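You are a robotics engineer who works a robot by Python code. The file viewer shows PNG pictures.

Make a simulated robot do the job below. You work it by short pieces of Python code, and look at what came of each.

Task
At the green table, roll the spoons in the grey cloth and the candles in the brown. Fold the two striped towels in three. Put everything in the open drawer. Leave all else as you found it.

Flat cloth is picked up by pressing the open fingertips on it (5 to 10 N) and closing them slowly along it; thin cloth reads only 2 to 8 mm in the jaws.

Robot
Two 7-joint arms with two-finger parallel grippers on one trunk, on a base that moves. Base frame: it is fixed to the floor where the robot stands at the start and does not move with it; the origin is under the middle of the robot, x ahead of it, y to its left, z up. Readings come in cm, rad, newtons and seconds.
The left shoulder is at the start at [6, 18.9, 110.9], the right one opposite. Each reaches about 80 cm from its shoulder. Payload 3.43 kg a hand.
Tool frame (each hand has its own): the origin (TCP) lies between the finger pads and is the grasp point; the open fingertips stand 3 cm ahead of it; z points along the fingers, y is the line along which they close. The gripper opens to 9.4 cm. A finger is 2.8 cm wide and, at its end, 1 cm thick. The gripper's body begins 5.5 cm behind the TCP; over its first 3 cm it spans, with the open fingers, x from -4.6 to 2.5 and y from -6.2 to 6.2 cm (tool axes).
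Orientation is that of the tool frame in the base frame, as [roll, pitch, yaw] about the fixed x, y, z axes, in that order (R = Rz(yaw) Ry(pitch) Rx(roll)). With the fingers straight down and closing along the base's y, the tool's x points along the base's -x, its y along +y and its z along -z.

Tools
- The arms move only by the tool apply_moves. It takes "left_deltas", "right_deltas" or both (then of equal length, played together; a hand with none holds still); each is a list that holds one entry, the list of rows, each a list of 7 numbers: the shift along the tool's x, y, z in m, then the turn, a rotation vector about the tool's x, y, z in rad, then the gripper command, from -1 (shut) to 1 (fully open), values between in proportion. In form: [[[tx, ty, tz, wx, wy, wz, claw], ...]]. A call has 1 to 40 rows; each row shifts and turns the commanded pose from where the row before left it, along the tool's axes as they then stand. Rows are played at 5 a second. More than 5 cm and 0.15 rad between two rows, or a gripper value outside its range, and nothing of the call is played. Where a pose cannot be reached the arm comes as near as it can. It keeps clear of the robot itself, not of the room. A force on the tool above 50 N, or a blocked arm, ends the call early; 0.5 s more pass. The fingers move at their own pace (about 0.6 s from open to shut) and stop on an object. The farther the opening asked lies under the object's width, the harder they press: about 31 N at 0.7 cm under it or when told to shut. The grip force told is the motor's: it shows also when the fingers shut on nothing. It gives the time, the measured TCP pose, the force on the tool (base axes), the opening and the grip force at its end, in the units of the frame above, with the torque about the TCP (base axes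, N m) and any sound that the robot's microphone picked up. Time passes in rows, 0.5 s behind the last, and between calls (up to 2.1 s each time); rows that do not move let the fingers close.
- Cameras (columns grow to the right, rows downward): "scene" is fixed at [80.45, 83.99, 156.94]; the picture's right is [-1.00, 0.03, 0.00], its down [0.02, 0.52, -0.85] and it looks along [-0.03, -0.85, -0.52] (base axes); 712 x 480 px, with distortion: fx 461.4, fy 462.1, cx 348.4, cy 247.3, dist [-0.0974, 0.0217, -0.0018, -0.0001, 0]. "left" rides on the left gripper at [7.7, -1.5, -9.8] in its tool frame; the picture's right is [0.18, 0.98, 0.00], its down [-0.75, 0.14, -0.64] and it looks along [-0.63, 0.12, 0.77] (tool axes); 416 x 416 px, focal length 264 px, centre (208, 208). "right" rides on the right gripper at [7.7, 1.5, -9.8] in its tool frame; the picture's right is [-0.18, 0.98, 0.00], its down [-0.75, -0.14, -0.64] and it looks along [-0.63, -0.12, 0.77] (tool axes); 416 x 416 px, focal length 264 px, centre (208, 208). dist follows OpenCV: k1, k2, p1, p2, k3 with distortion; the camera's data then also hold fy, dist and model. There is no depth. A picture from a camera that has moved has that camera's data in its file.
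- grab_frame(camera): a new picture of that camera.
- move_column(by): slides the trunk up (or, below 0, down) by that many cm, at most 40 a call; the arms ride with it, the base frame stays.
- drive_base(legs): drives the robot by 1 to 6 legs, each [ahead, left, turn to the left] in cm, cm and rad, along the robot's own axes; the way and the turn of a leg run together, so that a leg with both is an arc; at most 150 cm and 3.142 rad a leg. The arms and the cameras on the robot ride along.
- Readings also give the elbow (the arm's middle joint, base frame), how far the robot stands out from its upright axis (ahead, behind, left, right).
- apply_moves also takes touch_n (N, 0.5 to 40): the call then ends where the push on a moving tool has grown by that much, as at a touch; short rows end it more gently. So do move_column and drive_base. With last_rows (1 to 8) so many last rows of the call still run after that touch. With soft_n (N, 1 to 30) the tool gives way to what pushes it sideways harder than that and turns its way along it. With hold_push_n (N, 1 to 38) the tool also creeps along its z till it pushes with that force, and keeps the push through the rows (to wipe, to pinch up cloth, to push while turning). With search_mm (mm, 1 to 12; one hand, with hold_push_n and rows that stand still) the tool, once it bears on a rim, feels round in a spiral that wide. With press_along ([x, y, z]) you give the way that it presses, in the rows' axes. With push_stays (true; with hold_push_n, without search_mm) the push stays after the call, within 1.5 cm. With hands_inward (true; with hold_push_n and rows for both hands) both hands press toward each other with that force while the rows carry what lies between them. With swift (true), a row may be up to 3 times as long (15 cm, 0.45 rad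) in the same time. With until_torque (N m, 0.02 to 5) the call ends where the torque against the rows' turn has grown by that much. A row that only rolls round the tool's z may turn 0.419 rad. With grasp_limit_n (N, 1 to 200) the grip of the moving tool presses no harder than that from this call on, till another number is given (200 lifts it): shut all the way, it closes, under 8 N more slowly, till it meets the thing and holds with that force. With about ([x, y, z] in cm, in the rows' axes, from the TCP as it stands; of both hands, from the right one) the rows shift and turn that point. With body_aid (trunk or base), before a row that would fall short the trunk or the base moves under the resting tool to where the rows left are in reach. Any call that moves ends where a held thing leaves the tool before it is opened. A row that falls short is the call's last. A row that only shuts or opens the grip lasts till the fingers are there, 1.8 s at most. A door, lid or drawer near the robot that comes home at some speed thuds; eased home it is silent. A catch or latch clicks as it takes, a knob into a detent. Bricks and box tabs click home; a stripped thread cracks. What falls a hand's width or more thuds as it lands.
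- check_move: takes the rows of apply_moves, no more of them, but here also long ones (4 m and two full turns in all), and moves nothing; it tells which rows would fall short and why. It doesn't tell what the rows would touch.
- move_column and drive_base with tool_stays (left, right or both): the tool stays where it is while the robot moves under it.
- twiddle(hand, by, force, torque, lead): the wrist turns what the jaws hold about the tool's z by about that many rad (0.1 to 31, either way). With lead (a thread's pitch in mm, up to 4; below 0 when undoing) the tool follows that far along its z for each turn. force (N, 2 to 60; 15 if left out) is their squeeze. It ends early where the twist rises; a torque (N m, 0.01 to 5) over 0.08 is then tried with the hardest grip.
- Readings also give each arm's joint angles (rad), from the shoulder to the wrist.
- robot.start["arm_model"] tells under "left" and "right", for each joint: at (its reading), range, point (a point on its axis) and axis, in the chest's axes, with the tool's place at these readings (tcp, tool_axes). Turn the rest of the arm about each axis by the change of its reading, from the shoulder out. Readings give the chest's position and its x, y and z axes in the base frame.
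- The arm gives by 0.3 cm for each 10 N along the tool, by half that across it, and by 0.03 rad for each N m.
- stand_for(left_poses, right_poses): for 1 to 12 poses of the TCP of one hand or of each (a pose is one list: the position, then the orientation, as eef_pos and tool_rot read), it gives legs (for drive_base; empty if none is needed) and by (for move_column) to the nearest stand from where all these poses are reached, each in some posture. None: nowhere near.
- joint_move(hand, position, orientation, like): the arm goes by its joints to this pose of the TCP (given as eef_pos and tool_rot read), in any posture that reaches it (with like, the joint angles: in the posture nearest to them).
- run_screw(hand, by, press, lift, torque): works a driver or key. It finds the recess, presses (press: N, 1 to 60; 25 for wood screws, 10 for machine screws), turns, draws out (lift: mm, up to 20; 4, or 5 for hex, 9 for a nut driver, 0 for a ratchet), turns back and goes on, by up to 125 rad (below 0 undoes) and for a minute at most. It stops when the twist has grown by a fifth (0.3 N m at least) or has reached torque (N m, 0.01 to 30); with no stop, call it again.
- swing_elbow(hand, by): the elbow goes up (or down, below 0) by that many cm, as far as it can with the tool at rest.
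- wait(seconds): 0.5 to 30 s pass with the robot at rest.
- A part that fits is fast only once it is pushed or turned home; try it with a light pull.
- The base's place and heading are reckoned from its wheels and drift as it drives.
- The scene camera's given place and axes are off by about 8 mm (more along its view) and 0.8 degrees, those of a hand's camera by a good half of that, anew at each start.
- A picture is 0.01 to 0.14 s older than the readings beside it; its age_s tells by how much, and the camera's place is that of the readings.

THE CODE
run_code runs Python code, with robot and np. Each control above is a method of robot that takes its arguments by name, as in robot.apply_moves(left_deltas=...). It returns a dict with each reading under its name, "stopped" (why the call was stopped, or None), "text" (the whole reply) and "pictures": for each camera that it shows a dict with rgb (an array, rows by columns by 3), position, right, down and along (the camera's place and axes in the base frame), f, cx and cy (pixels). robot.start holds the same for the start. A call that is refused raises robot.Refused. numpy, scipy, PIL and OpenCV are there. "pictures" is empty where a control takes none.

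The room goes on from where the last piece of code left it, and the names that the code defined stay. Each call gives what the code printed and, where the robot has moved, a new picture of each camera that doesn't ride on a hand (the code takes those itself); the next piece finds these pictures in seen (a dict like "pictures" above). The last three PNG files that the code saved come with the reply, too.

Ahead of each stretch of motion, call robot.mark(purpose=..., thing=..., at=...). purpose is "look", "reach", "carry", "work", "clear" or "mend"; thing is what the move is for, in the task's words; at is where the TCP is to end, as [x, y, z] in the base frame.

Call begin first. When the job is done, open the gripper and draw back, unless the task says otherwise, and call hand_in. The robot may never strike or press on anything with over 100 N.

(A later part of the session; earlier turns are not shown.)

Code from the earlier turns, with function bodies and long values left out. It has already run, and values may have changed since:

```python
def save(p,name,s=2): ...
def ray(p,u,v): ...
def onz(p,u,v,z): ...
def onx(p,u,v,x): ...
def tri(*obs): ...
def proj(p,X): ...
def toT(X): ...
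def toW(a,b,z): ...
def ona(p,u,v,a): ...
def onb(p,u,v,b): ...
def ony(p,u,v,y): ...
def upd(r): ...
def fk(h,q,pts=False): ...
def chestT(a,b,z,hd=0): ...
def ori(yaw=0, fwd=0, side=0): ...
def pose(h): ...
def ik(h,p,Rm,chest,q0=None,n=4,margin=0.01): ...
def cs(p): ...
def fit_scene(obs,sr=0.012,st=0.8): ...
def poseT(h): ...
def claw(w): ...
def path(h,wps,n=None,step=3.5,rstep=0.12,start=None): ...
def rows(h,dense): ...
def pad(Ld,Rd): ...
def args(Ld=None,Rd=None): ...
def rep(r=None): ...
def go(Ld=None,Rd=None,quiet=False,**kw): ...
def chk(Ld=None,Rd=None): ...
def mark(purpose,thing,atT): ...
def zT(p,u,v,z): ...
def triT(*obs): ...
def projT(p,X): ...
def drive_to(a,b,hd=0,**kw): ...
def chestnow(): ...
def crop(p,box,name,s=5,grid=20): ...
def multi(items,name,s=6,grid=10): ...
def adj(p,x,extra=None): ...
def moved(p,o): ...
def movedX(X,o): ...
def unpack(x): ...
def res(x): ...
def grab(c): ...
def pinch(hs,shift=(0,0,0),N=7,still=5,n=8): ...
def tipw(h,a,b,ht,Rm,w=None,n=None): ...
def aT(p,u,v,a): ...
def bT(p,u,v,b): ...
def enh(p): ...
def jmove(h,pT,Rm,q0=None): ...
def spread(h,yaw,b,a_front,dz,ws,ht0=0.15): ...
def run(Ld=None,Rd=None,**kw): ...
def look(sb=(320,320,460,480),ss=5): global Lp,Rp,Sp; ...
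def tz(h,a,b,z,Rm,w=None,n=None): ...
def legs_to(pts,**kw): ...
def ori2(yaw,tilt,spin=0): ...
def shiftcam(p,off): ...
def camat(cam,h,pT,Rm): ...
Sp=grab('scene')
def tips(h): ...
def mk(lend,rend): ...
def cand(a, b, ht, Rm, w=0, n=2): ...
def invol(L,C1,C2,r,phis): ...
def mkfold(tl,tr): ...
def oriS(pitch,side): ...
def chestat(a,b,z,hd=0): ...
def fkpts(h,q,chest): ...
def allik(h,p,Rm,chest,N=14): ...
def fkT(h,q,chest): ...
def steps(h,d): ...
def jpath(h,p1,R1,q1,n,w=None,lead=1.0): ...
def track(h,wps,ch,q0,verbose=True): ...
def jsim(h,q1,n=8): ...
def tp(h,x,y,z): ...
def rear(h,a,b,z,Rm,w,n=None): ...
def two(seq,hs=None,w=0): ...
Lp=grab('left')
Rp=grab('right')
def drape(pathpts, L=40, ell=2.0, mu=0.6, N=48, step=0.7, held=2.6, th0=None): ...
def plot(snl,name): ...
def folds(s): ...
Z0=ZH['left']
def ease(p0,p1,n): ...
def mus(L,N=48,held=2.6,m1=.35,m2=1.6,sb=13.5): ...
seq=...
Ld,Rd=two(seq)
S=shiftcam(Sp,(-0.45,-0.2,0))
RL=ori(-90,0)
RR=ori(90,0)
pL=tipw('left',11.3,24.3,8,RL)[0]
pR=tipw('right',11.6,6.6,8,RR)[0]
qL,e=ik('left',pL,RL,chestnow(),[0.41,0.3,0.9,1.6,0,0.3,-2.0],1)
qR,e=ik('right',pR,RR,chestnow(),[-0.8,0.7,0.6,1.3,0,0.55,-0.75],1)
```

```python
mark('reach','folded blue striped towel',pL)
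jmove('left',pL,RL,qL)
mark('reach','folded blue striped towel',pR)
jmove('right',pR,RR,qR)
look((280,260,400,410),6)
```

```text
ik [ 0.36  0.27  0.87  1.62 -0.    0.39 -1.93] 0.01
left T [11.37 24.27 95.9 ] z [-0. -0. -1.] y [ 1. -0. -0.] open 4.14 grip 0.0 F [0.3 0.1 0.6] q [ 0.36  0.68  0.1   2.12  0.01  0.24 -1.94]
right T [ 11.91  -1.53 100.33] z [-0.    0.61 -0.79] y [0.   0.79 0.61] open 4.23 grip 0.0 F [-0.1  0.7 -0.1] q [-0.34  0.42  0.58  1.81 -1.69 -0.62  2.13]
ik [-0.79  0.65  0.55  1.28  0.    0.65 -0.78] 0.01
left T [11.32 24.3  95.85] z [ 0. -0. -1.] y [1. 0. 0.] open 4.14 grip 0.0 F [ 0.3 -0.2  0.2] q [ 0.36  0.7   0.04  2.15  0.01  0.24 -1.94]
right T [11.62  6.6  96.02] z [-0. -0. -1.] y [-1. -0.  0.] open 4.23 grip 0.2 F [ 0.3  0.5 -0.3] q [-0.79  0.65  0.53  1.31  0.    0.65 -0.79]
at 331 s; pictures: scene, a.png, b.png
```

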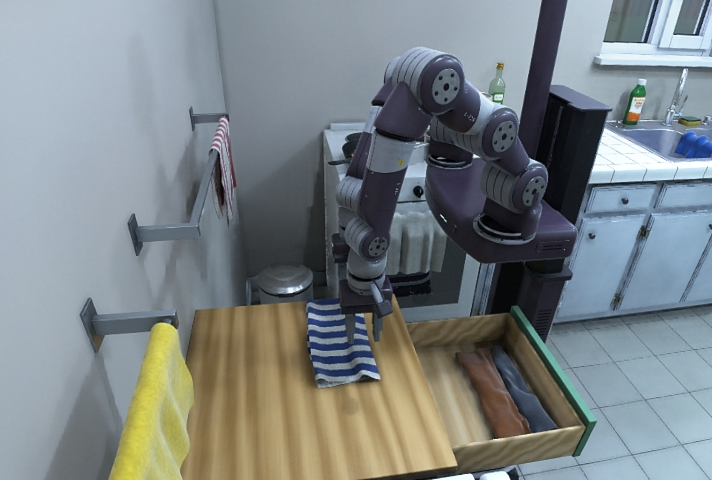

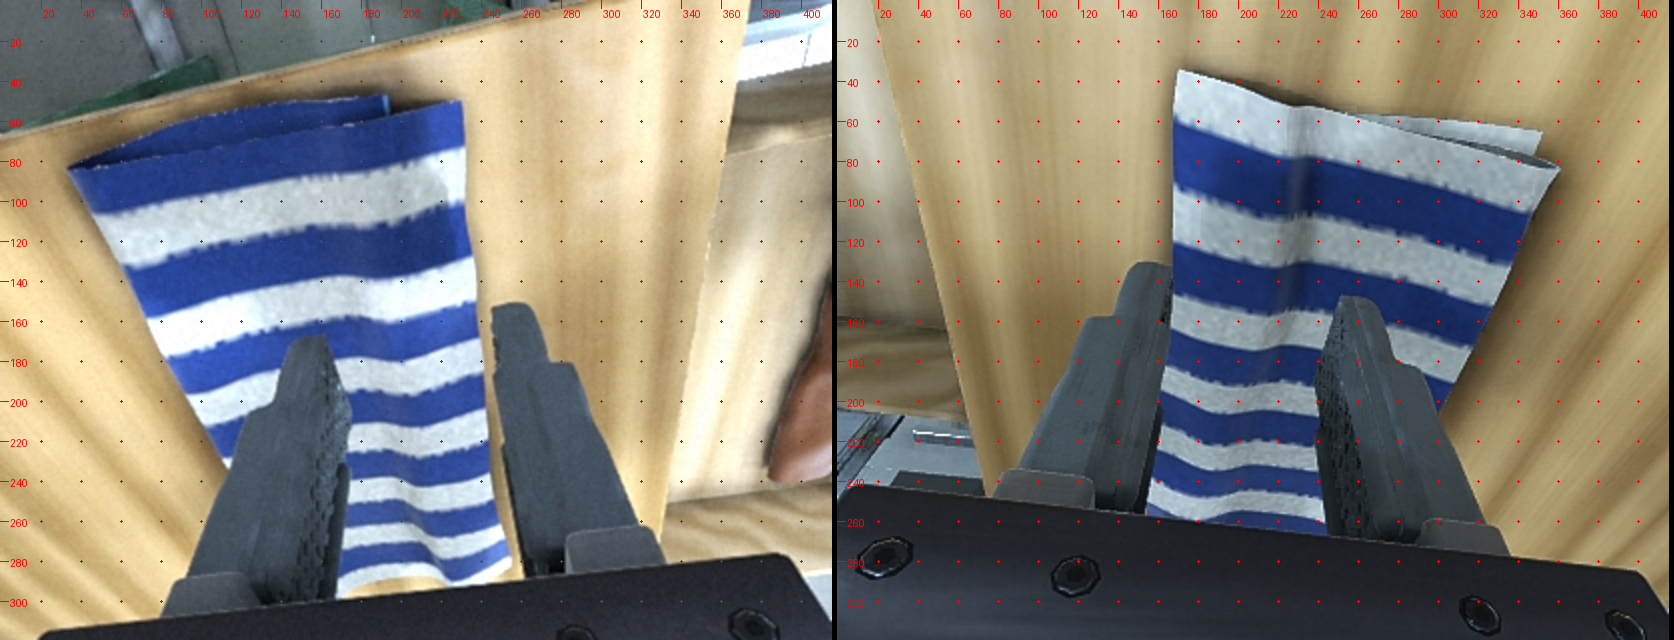

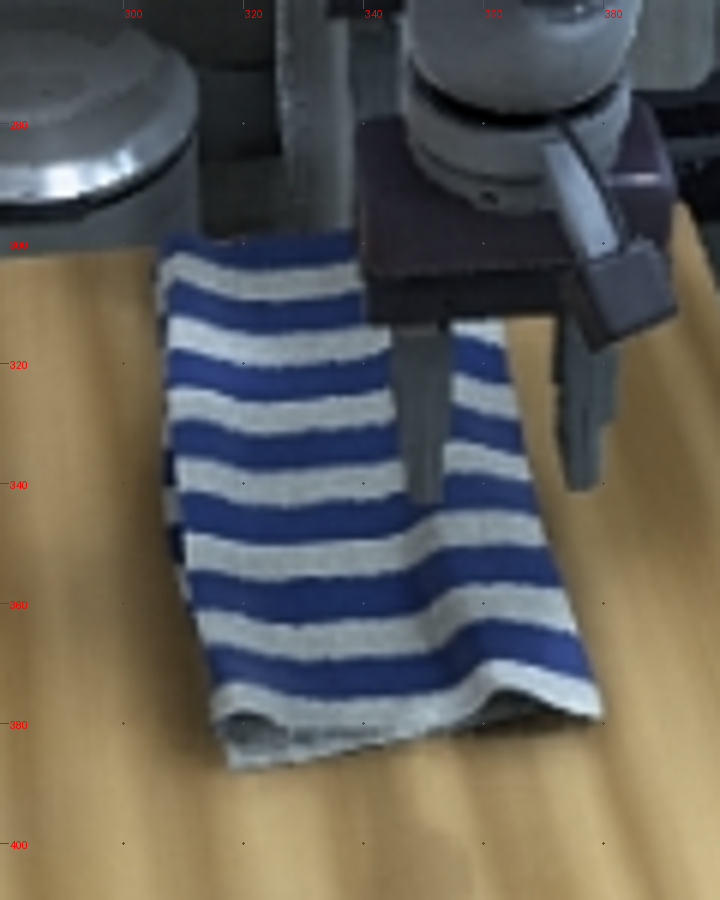

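```python
Ld=path('left',[tipw('left',11.7,24.2,3.0,RL,4.4,3),tipw('left',11.7,24.2,1.2,RL,4.4,2)])
Rd=path('right',[tipw('right',12.1,6.4,3.0,RR,4.4,3),tipw('right',12.1,6.4,1.2,RR,4.4,2)])
mark('reach','folded blue striped towel',Ld[-1][0])
r=run(Ld,Rd,quiet=True)
if r and not r['stopped']: pinch(['left','right'],(0,0,0),N=8,still=5,n=9)
look((280,260,400,410),6)
```

```text
left T [11.69 24.17 88.09] z [-0.    0.01 -1.  ] y [ 1.  0. -0.] open 0.98 grip 30.7 F [-0.8 -0.1  8.8] q [ 0.34  0.91  0.13  2.02 -0.09  0.08 -1.82]
right T [12.1   6.51 88.34] z [-0.  0. -1.] y [-1. -0.  0.] open 0.36 grip 31.0 F [-1.2  2.9  8.2] q [-0.78  0.85  0.56  1.19  0.01  0.54 -0.8 ]
at 340 s; pictures: scene, a.png, b.png
```

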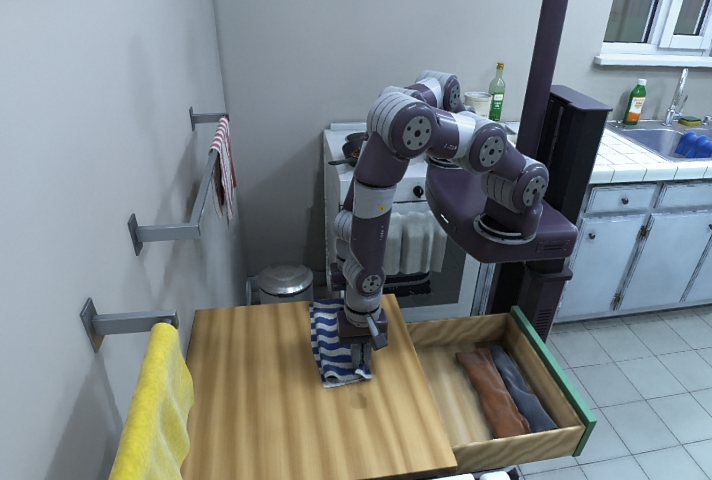

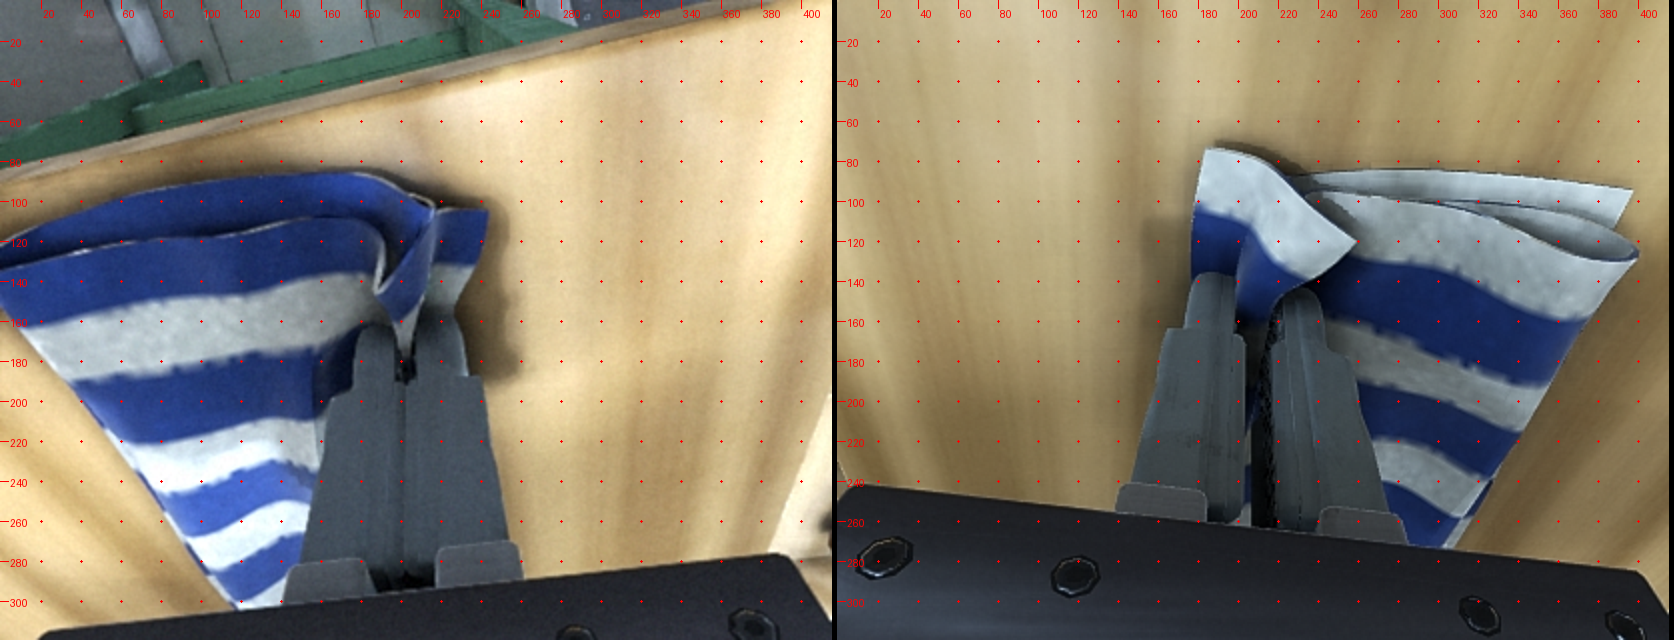

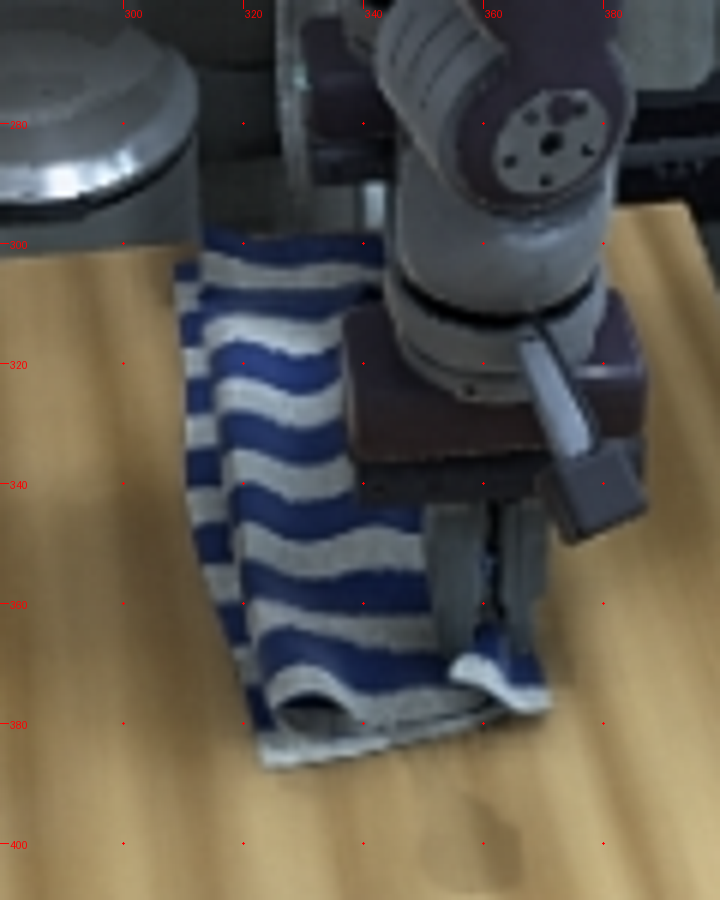

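```python
mark('carry','folded blue striped towel',(12.3,24.2,91.5))
Ld=path('left',[tipw('left',12.1,24.2,3.5,RL,0,4)])
Rd=path('right',[tipw('right',12.5,6.5,3.5,RR,0,4)])
run(Ld,Rd)
look((280,260,400,410),6)
```

```text
left T [12.11 24.22 91.13] z [-0. -0. -1.] y [ 1.   -0.01 -0.  ] open 0.95 grip 29.9 F [ 0.1 -1.   0. ] q [ 0.35  0.83  0.1   2.05  0.02  0.16 -1.94]
right T [12.48  6.36 91.18] z [-0.  0. -1.] y [-1.  0.  0.] open 0.36 grip 31.0 F [ 0.3  2.  -0.5] q [-0.77  0.78  0.54  1.23  0.    0.59 -0.8 ]
at 341 s; pictures: scene, a.png, b.png
```

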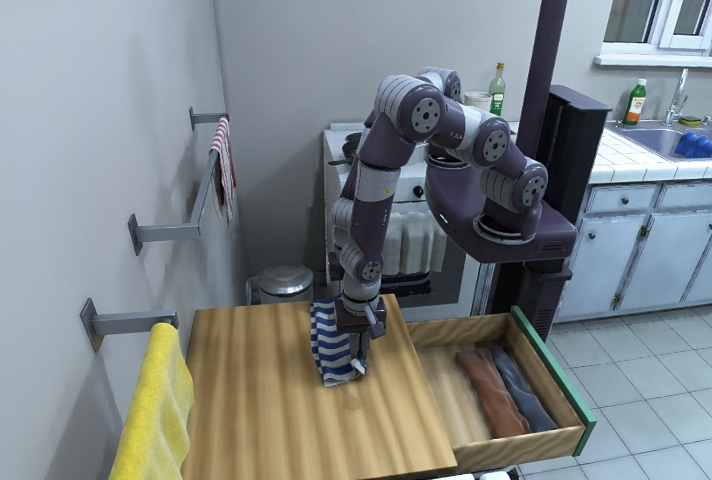

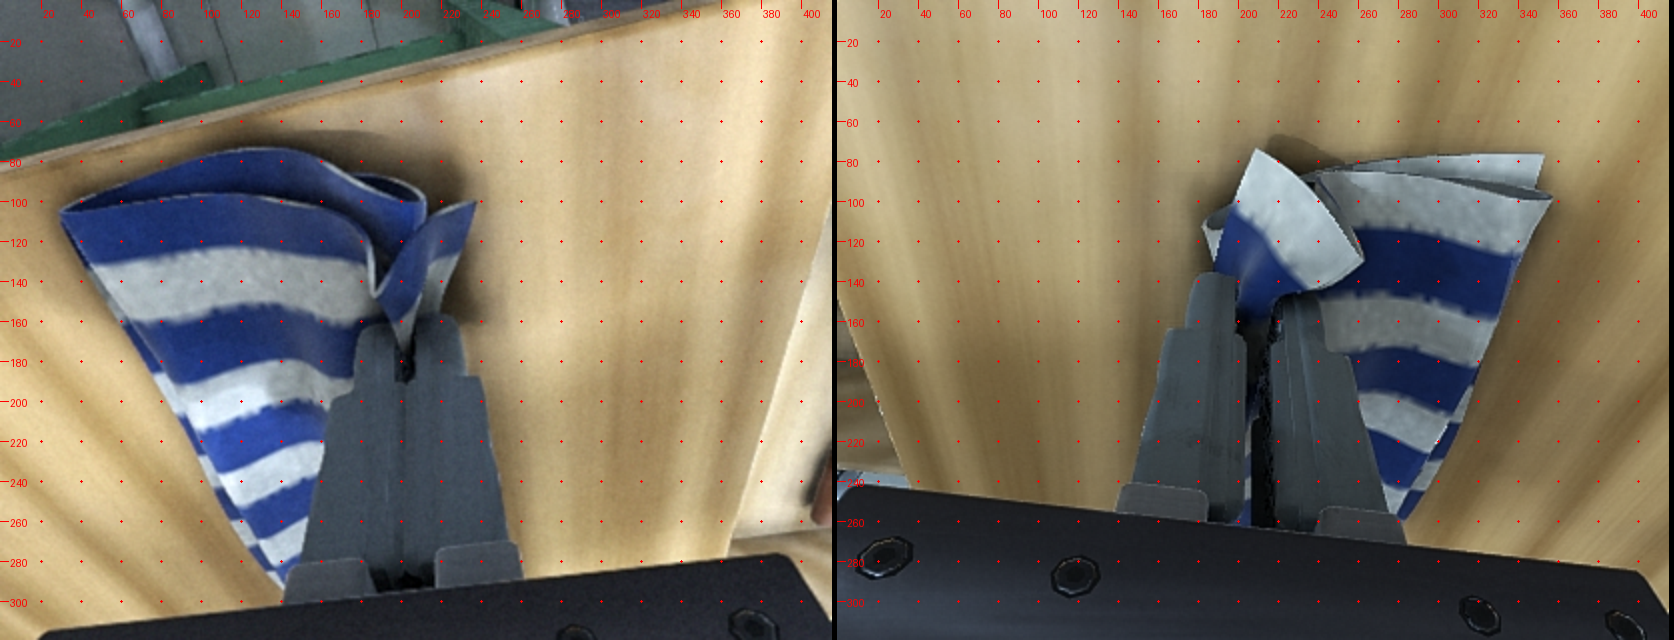

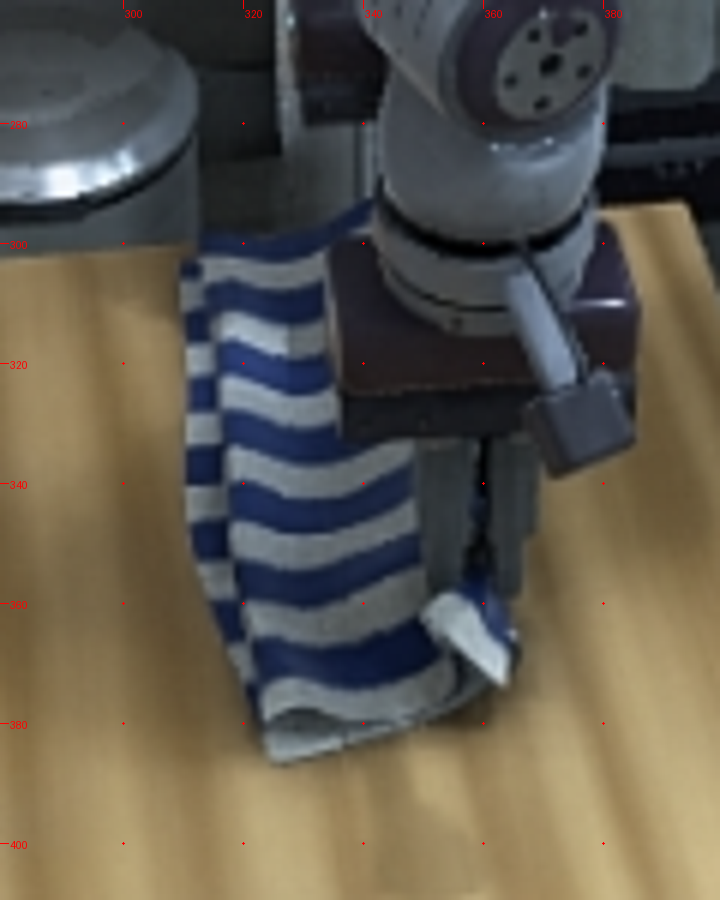

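```python
RRt=ori(90,6)
Ld=path('left',[tipw('left',13.6,24.2,7.5,RL,0,3),tipw('left',15.3,24.2,11,RL,0,3),tipw('left',16,24.2,14,RL,0,3)])
Rd=path('right',[tipw('right',14,6.6,7.5,ori(90,2),0,3),tipw('right',15.7,6.6,11,ori(90,4),0,3),tipw('right',16.4,6.6,14,RRt,0,3)])
mark('carry','folded blue striped towel',Ld[-1][0])
run(Ld,Rd)
look((280,240,400,400),6)
```

```text
left T [ 15.99  24.19 101.85] z [ 0.01  0.   -1.  ] y [1.   0.   0.01] open 0.95 grip 30.0 F [ 0.2 -0.1  0.1] q [ 0.31  0.63 -0.02  2.02 -0.    0.5  -1.88]
right T [ 16.02   6.65 102.08] z [ 0.11 -0.01 -0.99] y [-0.99  0.   -0.11] open 0.36 grip 30.9 F [ 0.3  0.6 -0.2] q [-0.76  0.59  0.46  1.28 -0.12  0.74 -0.72]
at 344 s; pictures: scene, a.png, b.png
```

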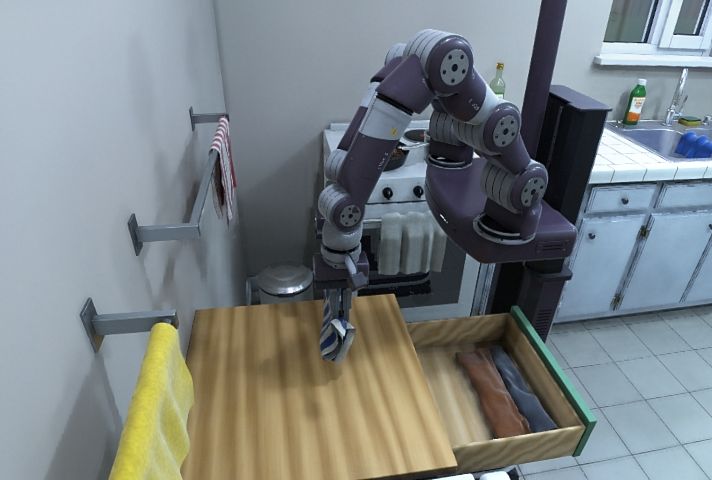

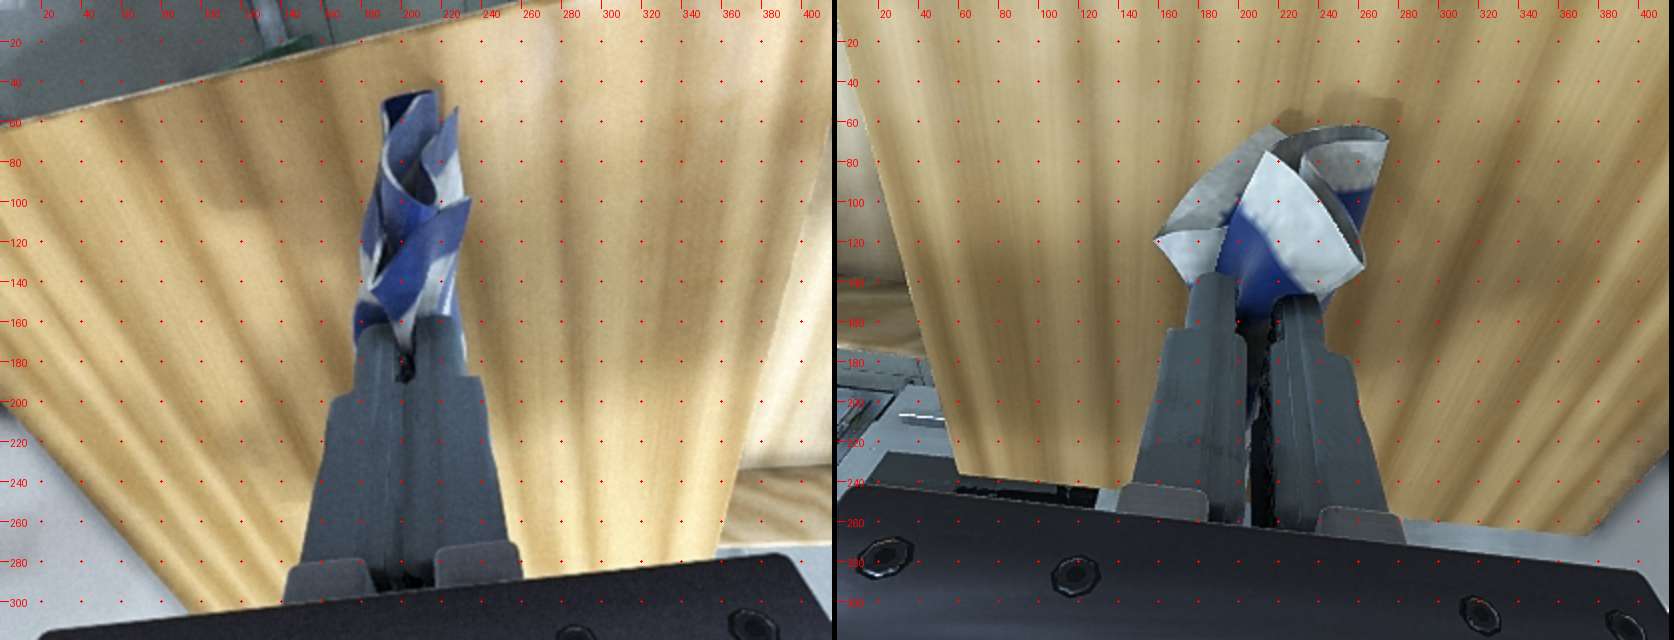

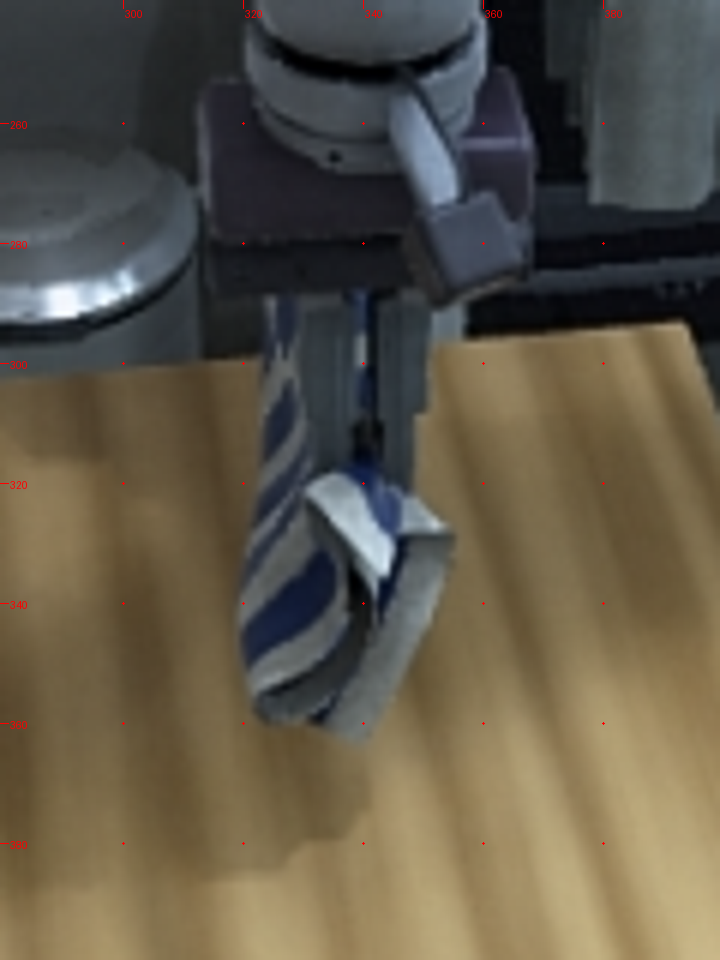

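```python
mark('carry','folded blue striped towel',(-5,33,101.8))
legs_to([(-35,-5.5,0),(-47,2.5,0)])
rep()
look((400,260,580,470),4.5)
```

```text
[[ -8.7    0.7    0.01]
 [-12.     8.     0.  ]]
base T [-46.8   2.3   0. ] 0.1 None
left T [ -4.89  33.27 101.9 ] z [ 0.01  0.   -1.  ] y [1.   0.01 0.01] open 0.95 grip 30.2 F [ 0.   0.2 -0.1] q [ 0.31  0.63 -0.02  2.02  0.    0.5  -1.88]
right T [ -4.67  15.69 102.12] z [ 0.11 -0.   -0.99] y [-0.99 -0.   -0.11] open 0.36 grip 31.2 F [-0.   0.9  0. ] q [-0.76  0.59  0.46  1.28 -0.12  0.74 -0.73]
at 349 s; pictures: scene, a.png, b.png
```

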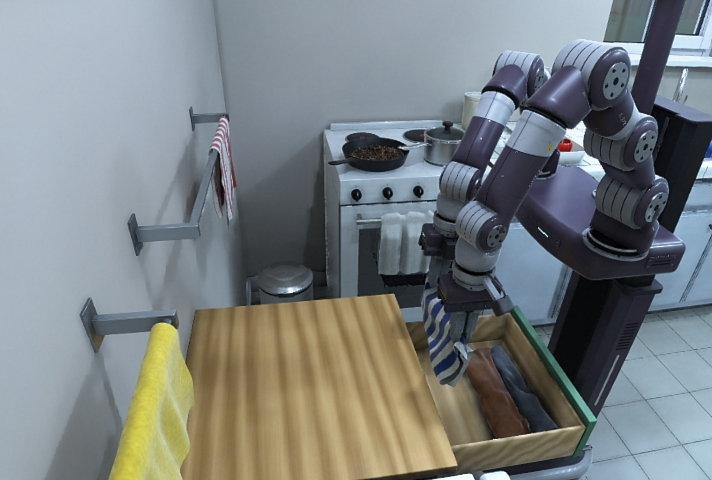

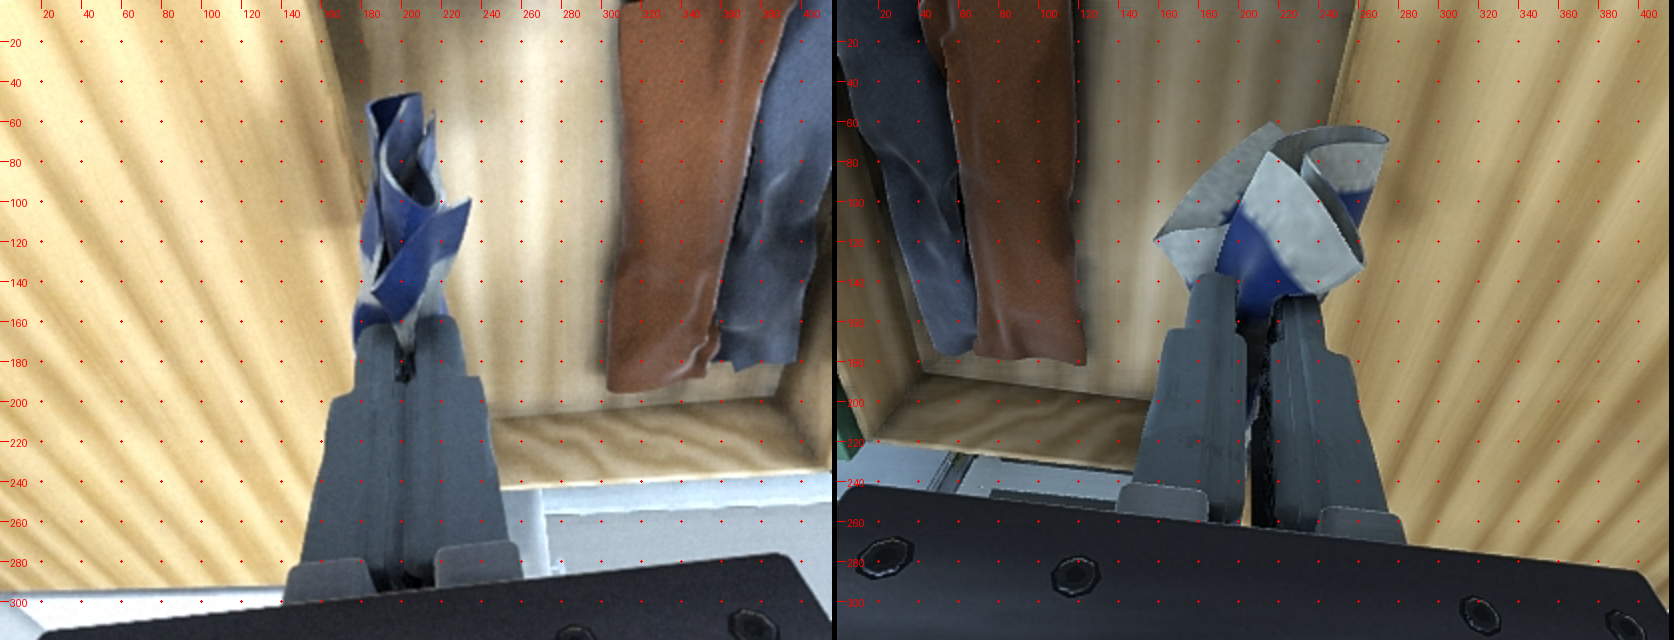

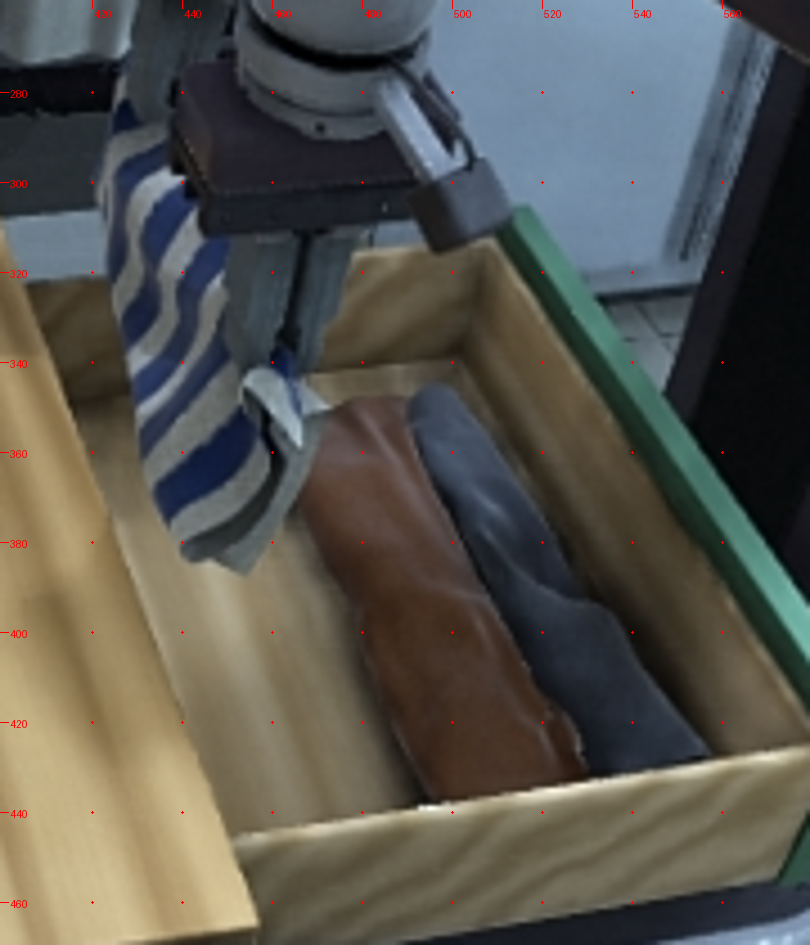

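```python
print('R: table edge',zT(Rp,156,2,85.05),zT(Rp,171,60,85.05),'left wall foot',zT(Rp,250,208,71.8),zT(Rp,386,197,71.8),'top',zT(Rp,255,244,80.7),'roll',zT(Rp,308,30,73),zT(Rp,311,100,73),zT(Rp,303,194,72.3))
print('L: table edge',zT(Lp,259,3,84.85),zT(Lp,247,60,84.85),'right wall foot',zT(Lp,155,199,71.6),zT(Lp,43,186,71.6),'top',zT(Lp,150,236,80.5),'roll',zT(Lp,119,30,73),zT(Lp,117,110,73),zT(Lp,123,181,72.3))
S=shiftcam(Sp,(-0.45,-0.2,0));print('tip proj',projT(S,tp('left',1.3,1.5,3)))
print('low corner',triT((S,454,387),(Lp,216,61)),'far fold',triT((S,440,383),(Lp,275,68)),'near fold',triT((S,473.5,350.5),(Lp,158,119)),'hem corner',triT((S,466.5,358),(Lp,214,75)))
```

```text
R: table edge [ 0.1   7.27 85.05] [ 0.01 11.46 85.05] left wall foot [-4.8  40.34 71.8 ] [-28.19  39.95  71.8 ] top [-5.5  40.81 80.7 ] roll [-13.77  12.85  73.  ] [-14.58  21.04  73.  ] [-14.31  37.54  72.3 ]
L: table edge [-1.78 39.95 84.85] [-1.58 35.88 84.85] right wall foot [-9.92  7.57 71.6 ] [-30.26   6.9   71.6 ] top [-9.43  6.75 80.5 ] roll [-15.67  34.14  73.  ] [-16.19  24.22  73.  ] [-15.7   11.22  72.3 ]
tip proj [453.08440991 345.76645999]
low corner (array([-4.55, 36.09, 89.47]), [0.1, 0.1]) far fold (array([-0.99, 37.05, 92.28]), [0.07, 0.07]) near fold (array([-7.8 , 34.04, 96.7 ]), [0.03, 0.03]) hem corner (array([-5.19, 37.16, 98.15]), [0.04, 0.04])
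at 349 s; pictures: none, as the robot has not moved
```

```python
seq=[(-6.3,95.5,2),(-6.4,86.5,4),(-5.6,84.2,2),(-4.2,82.6,3),(-7.0,80.4,4),(-10,77.6,4),(-12.2,74.8,3),(-12.4,73.4,2)]
def drawer_paths(seq,bl,br,t0=6,dr=0.5):
    N=len(seq)
    return (path('left',[tz('left',a,bl,z,RL,0,n) for a,z,n in seq]),
            path('right',[tz('right',a+dr,br,z+0.2,ori(90,t0*max(0,1-(i+1)/(N-1))),0,n) for i,(a,z,n) in enumerate(seq)]))
Ld,Rd=drawer_paths(seq,33.1,15.5)
mark('carry','folded blue striped towel',Ld[-1][0])
run(Ld,Rd)
look((400,290,560,470),5)
```

```text
left T [-12.36  33.03  76.42] z [ 0. -0. -1.] y [ 1. -0.  0.] open 0.95 grip 29.7 F [ 0.1 -0.2  0.2] q [ 0.39  1.2   0.28  1.8  -0.   -0.15 -1.96]
right T [-11.84  15.44  76.61] z [ 0. -0. -1.] y [-1. -0. -0.] open 0.36 grip 31.2 F [0.3 1.4 0.2] q [-0.84  1.15  0.58  1.03 -0.01  0.37 -0.72]
at 355 s; pictures: scene, a.png, b.png
```

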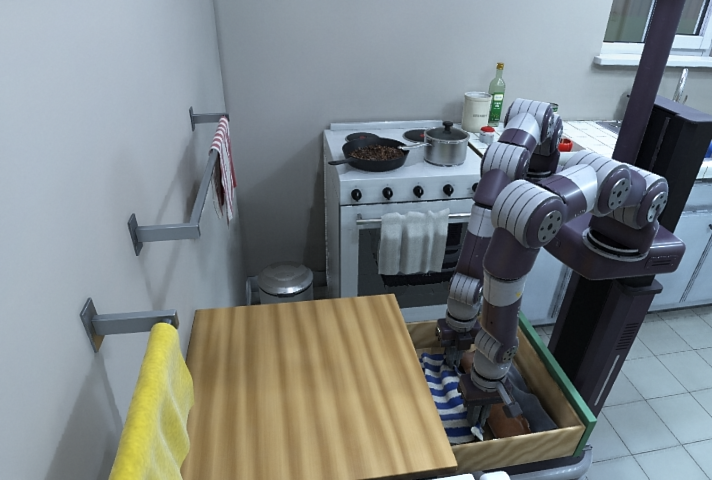

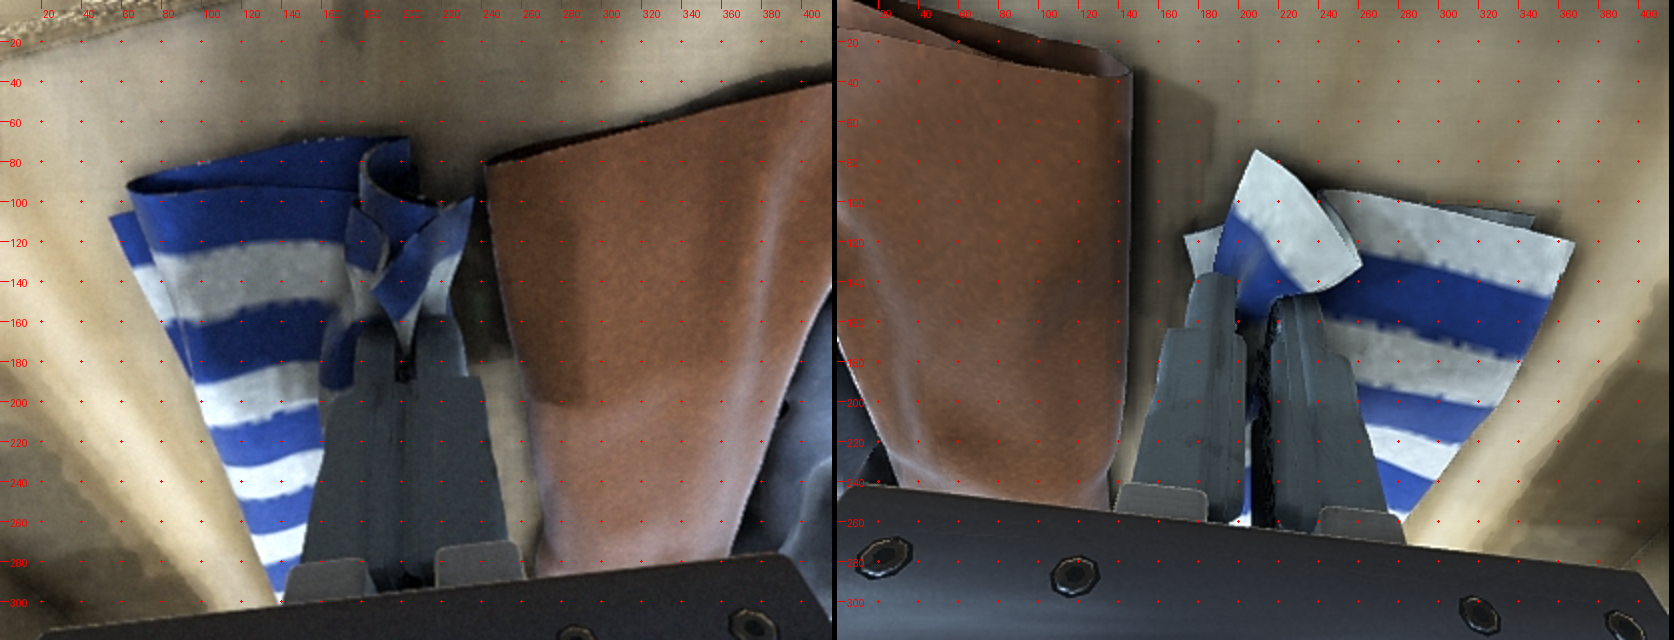

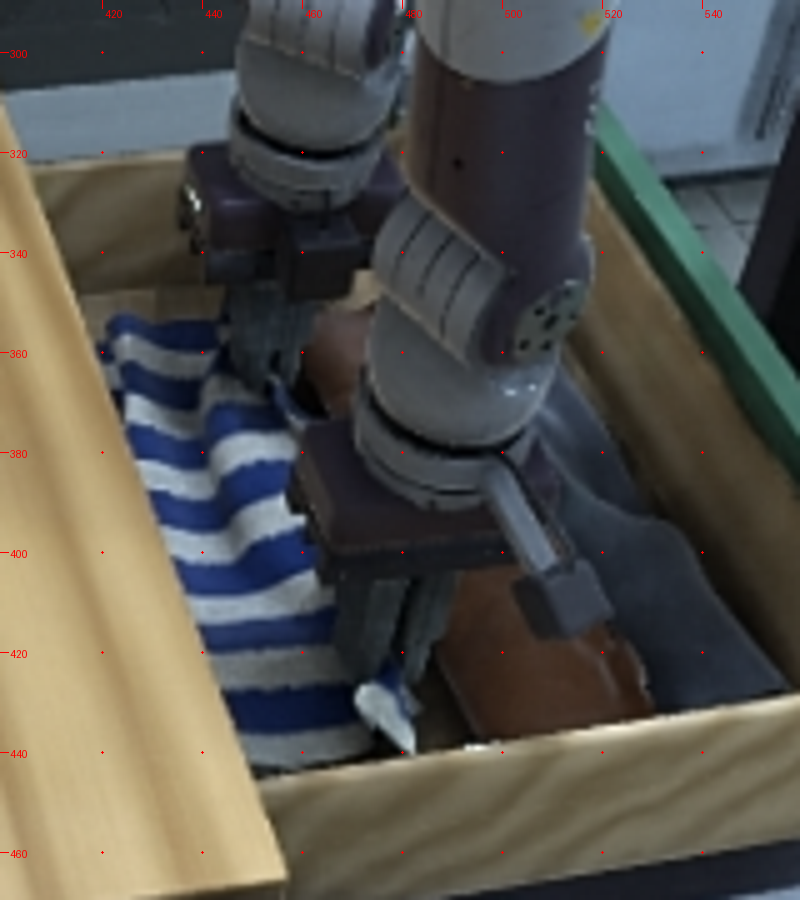

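```python
print('R far fold',zT(Rp,63,92,72.9),'E2',zT(Rp,53,108,72.1),zT(Rp,100,215,72.9),zT(Rp,135,290,72.9),'roll corner',zT(Rp,242,80,72.6),zT(Rp,262,200,73),'S',zT(Rp,204,68,72.3))
print('L far fold',zT(Lp,367,120,72.8),'E2',zT(Lp,347,107,71.9),zT(Lp,332,200,72.8),zT(Lp,285,255,72.8),'roll',zT(Lp,146,36,72.6),zT(Lp,143,200,73))
multi([(Rp,(130,50,270,200),6),(Lp,(160,50,300,200),6)],'a.png',3,20)
```

```text
R far fold [-5.94  9.78 72.9 ] E2 [-4.55 10.55 72.1 ] [-4.33 17.25 72.9 ] [-3.6  25.71 72.9 ] roll corner [-14.31  10.84  72.6 ] [-14.8   17.77  73.  ] S [-12.64  10.08  72.3 ]
L far fold [-4.67 36.4  72.8 ] E2 [-5.49 36.59 71.9 ] [-3.92 31.22 72.8 ] [-4.9  25.53 72.8 ] roll [-15.92  38.01  72.6 ] [-15.77  29.27  73.  ]
at 355 s; pictures: a.png
```

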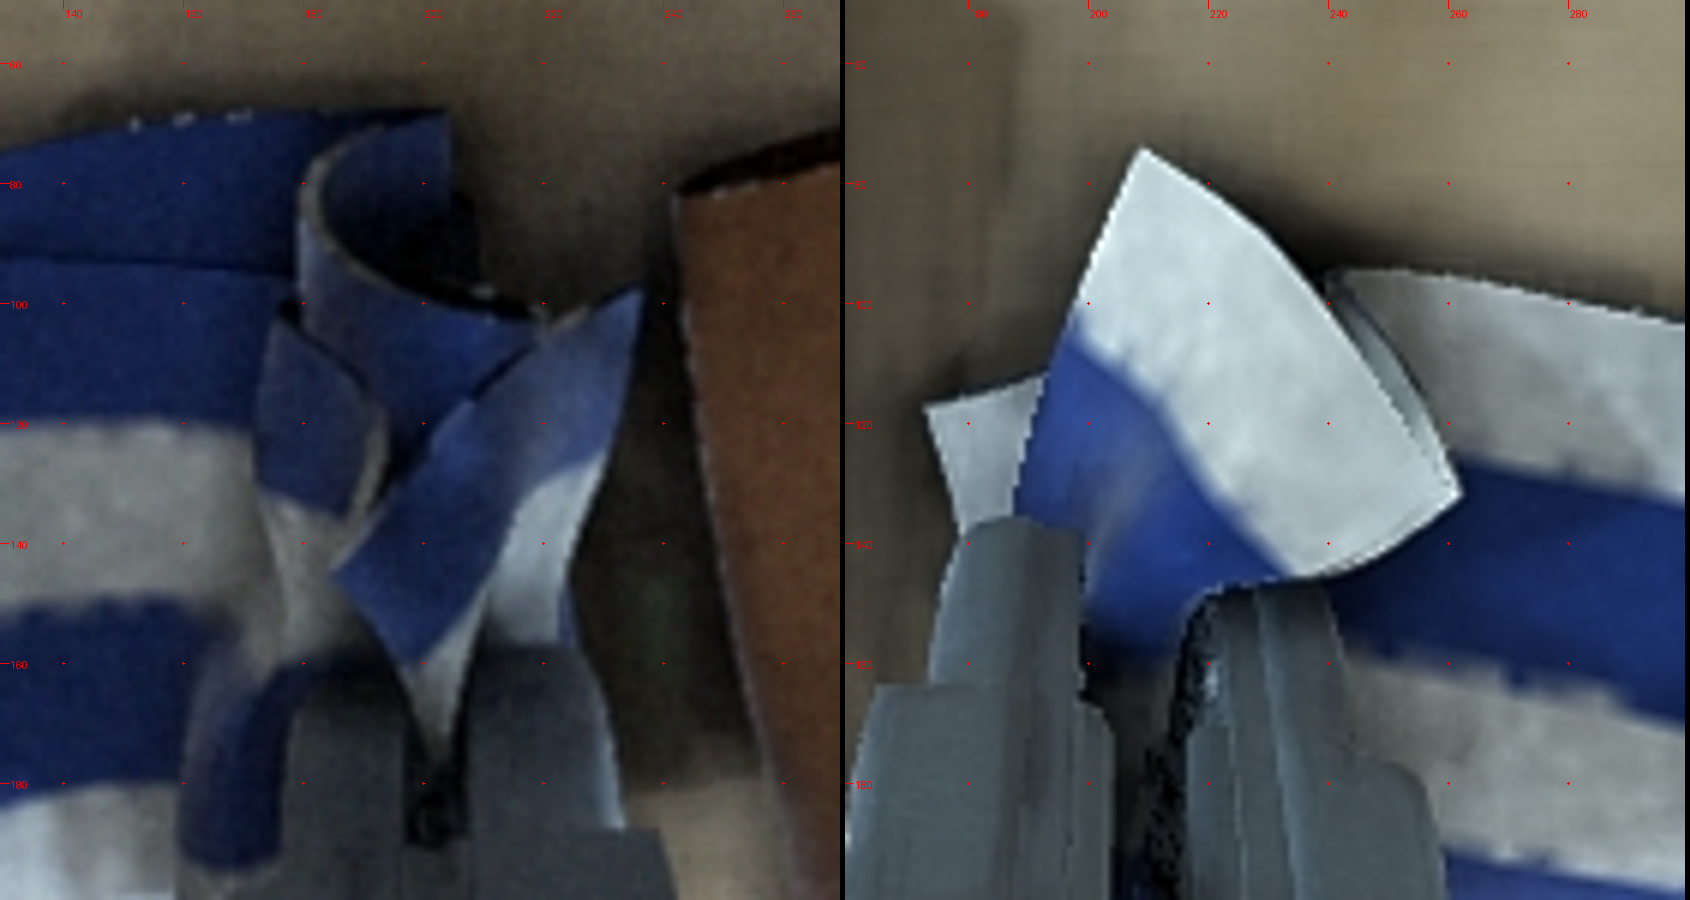

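```python
def dpaths(seq,bl,br,dr=0.9,w=0):
    return (path('left',[tz('left',a,bl,z,ori(-90,t),w,n) for a,z,t,n in seq]),
            path('right',[tz('right',a+dr,br,z+0.2,ori(90,t),w,n) for a,z,t,n in seq]))
seq=[(-10.5,77.5,14,3),(-7,81.3,25,3),(-4.9,83.0,29,2),(-4.0,82.6,30,2),(-3.9,82.2,30,2)]
Ld,Rd=dpaths(seq,33.3,15.7)
mark('mend','folded blue striped towel',Ld[-1][0])
run(Ld,Rd)
look((400,290,560,470),5)
```

```text
left T [-5.3  33.29 84.76] z [ 0.49  0.   -0.87] y [0.87 0.   0.49] open 0.62 grip 20.3 F [ 0.3 -0.   0.2] q [ 0.44  0.97  0.36  1.99 -0.33 -0.68 -1.69]
right T [-4.41 15.68 84.96] z [ 0.49  0.   -0.87] y [-0.87  0.   -0.49] open 0.36 grip 30.5 F [-0.5  1.3  0.2] q [-0.88  0.72  1.15  0.75 -1.17  0.43  0.38]
at 358 s; pictures: scene, a.png, b.png
```

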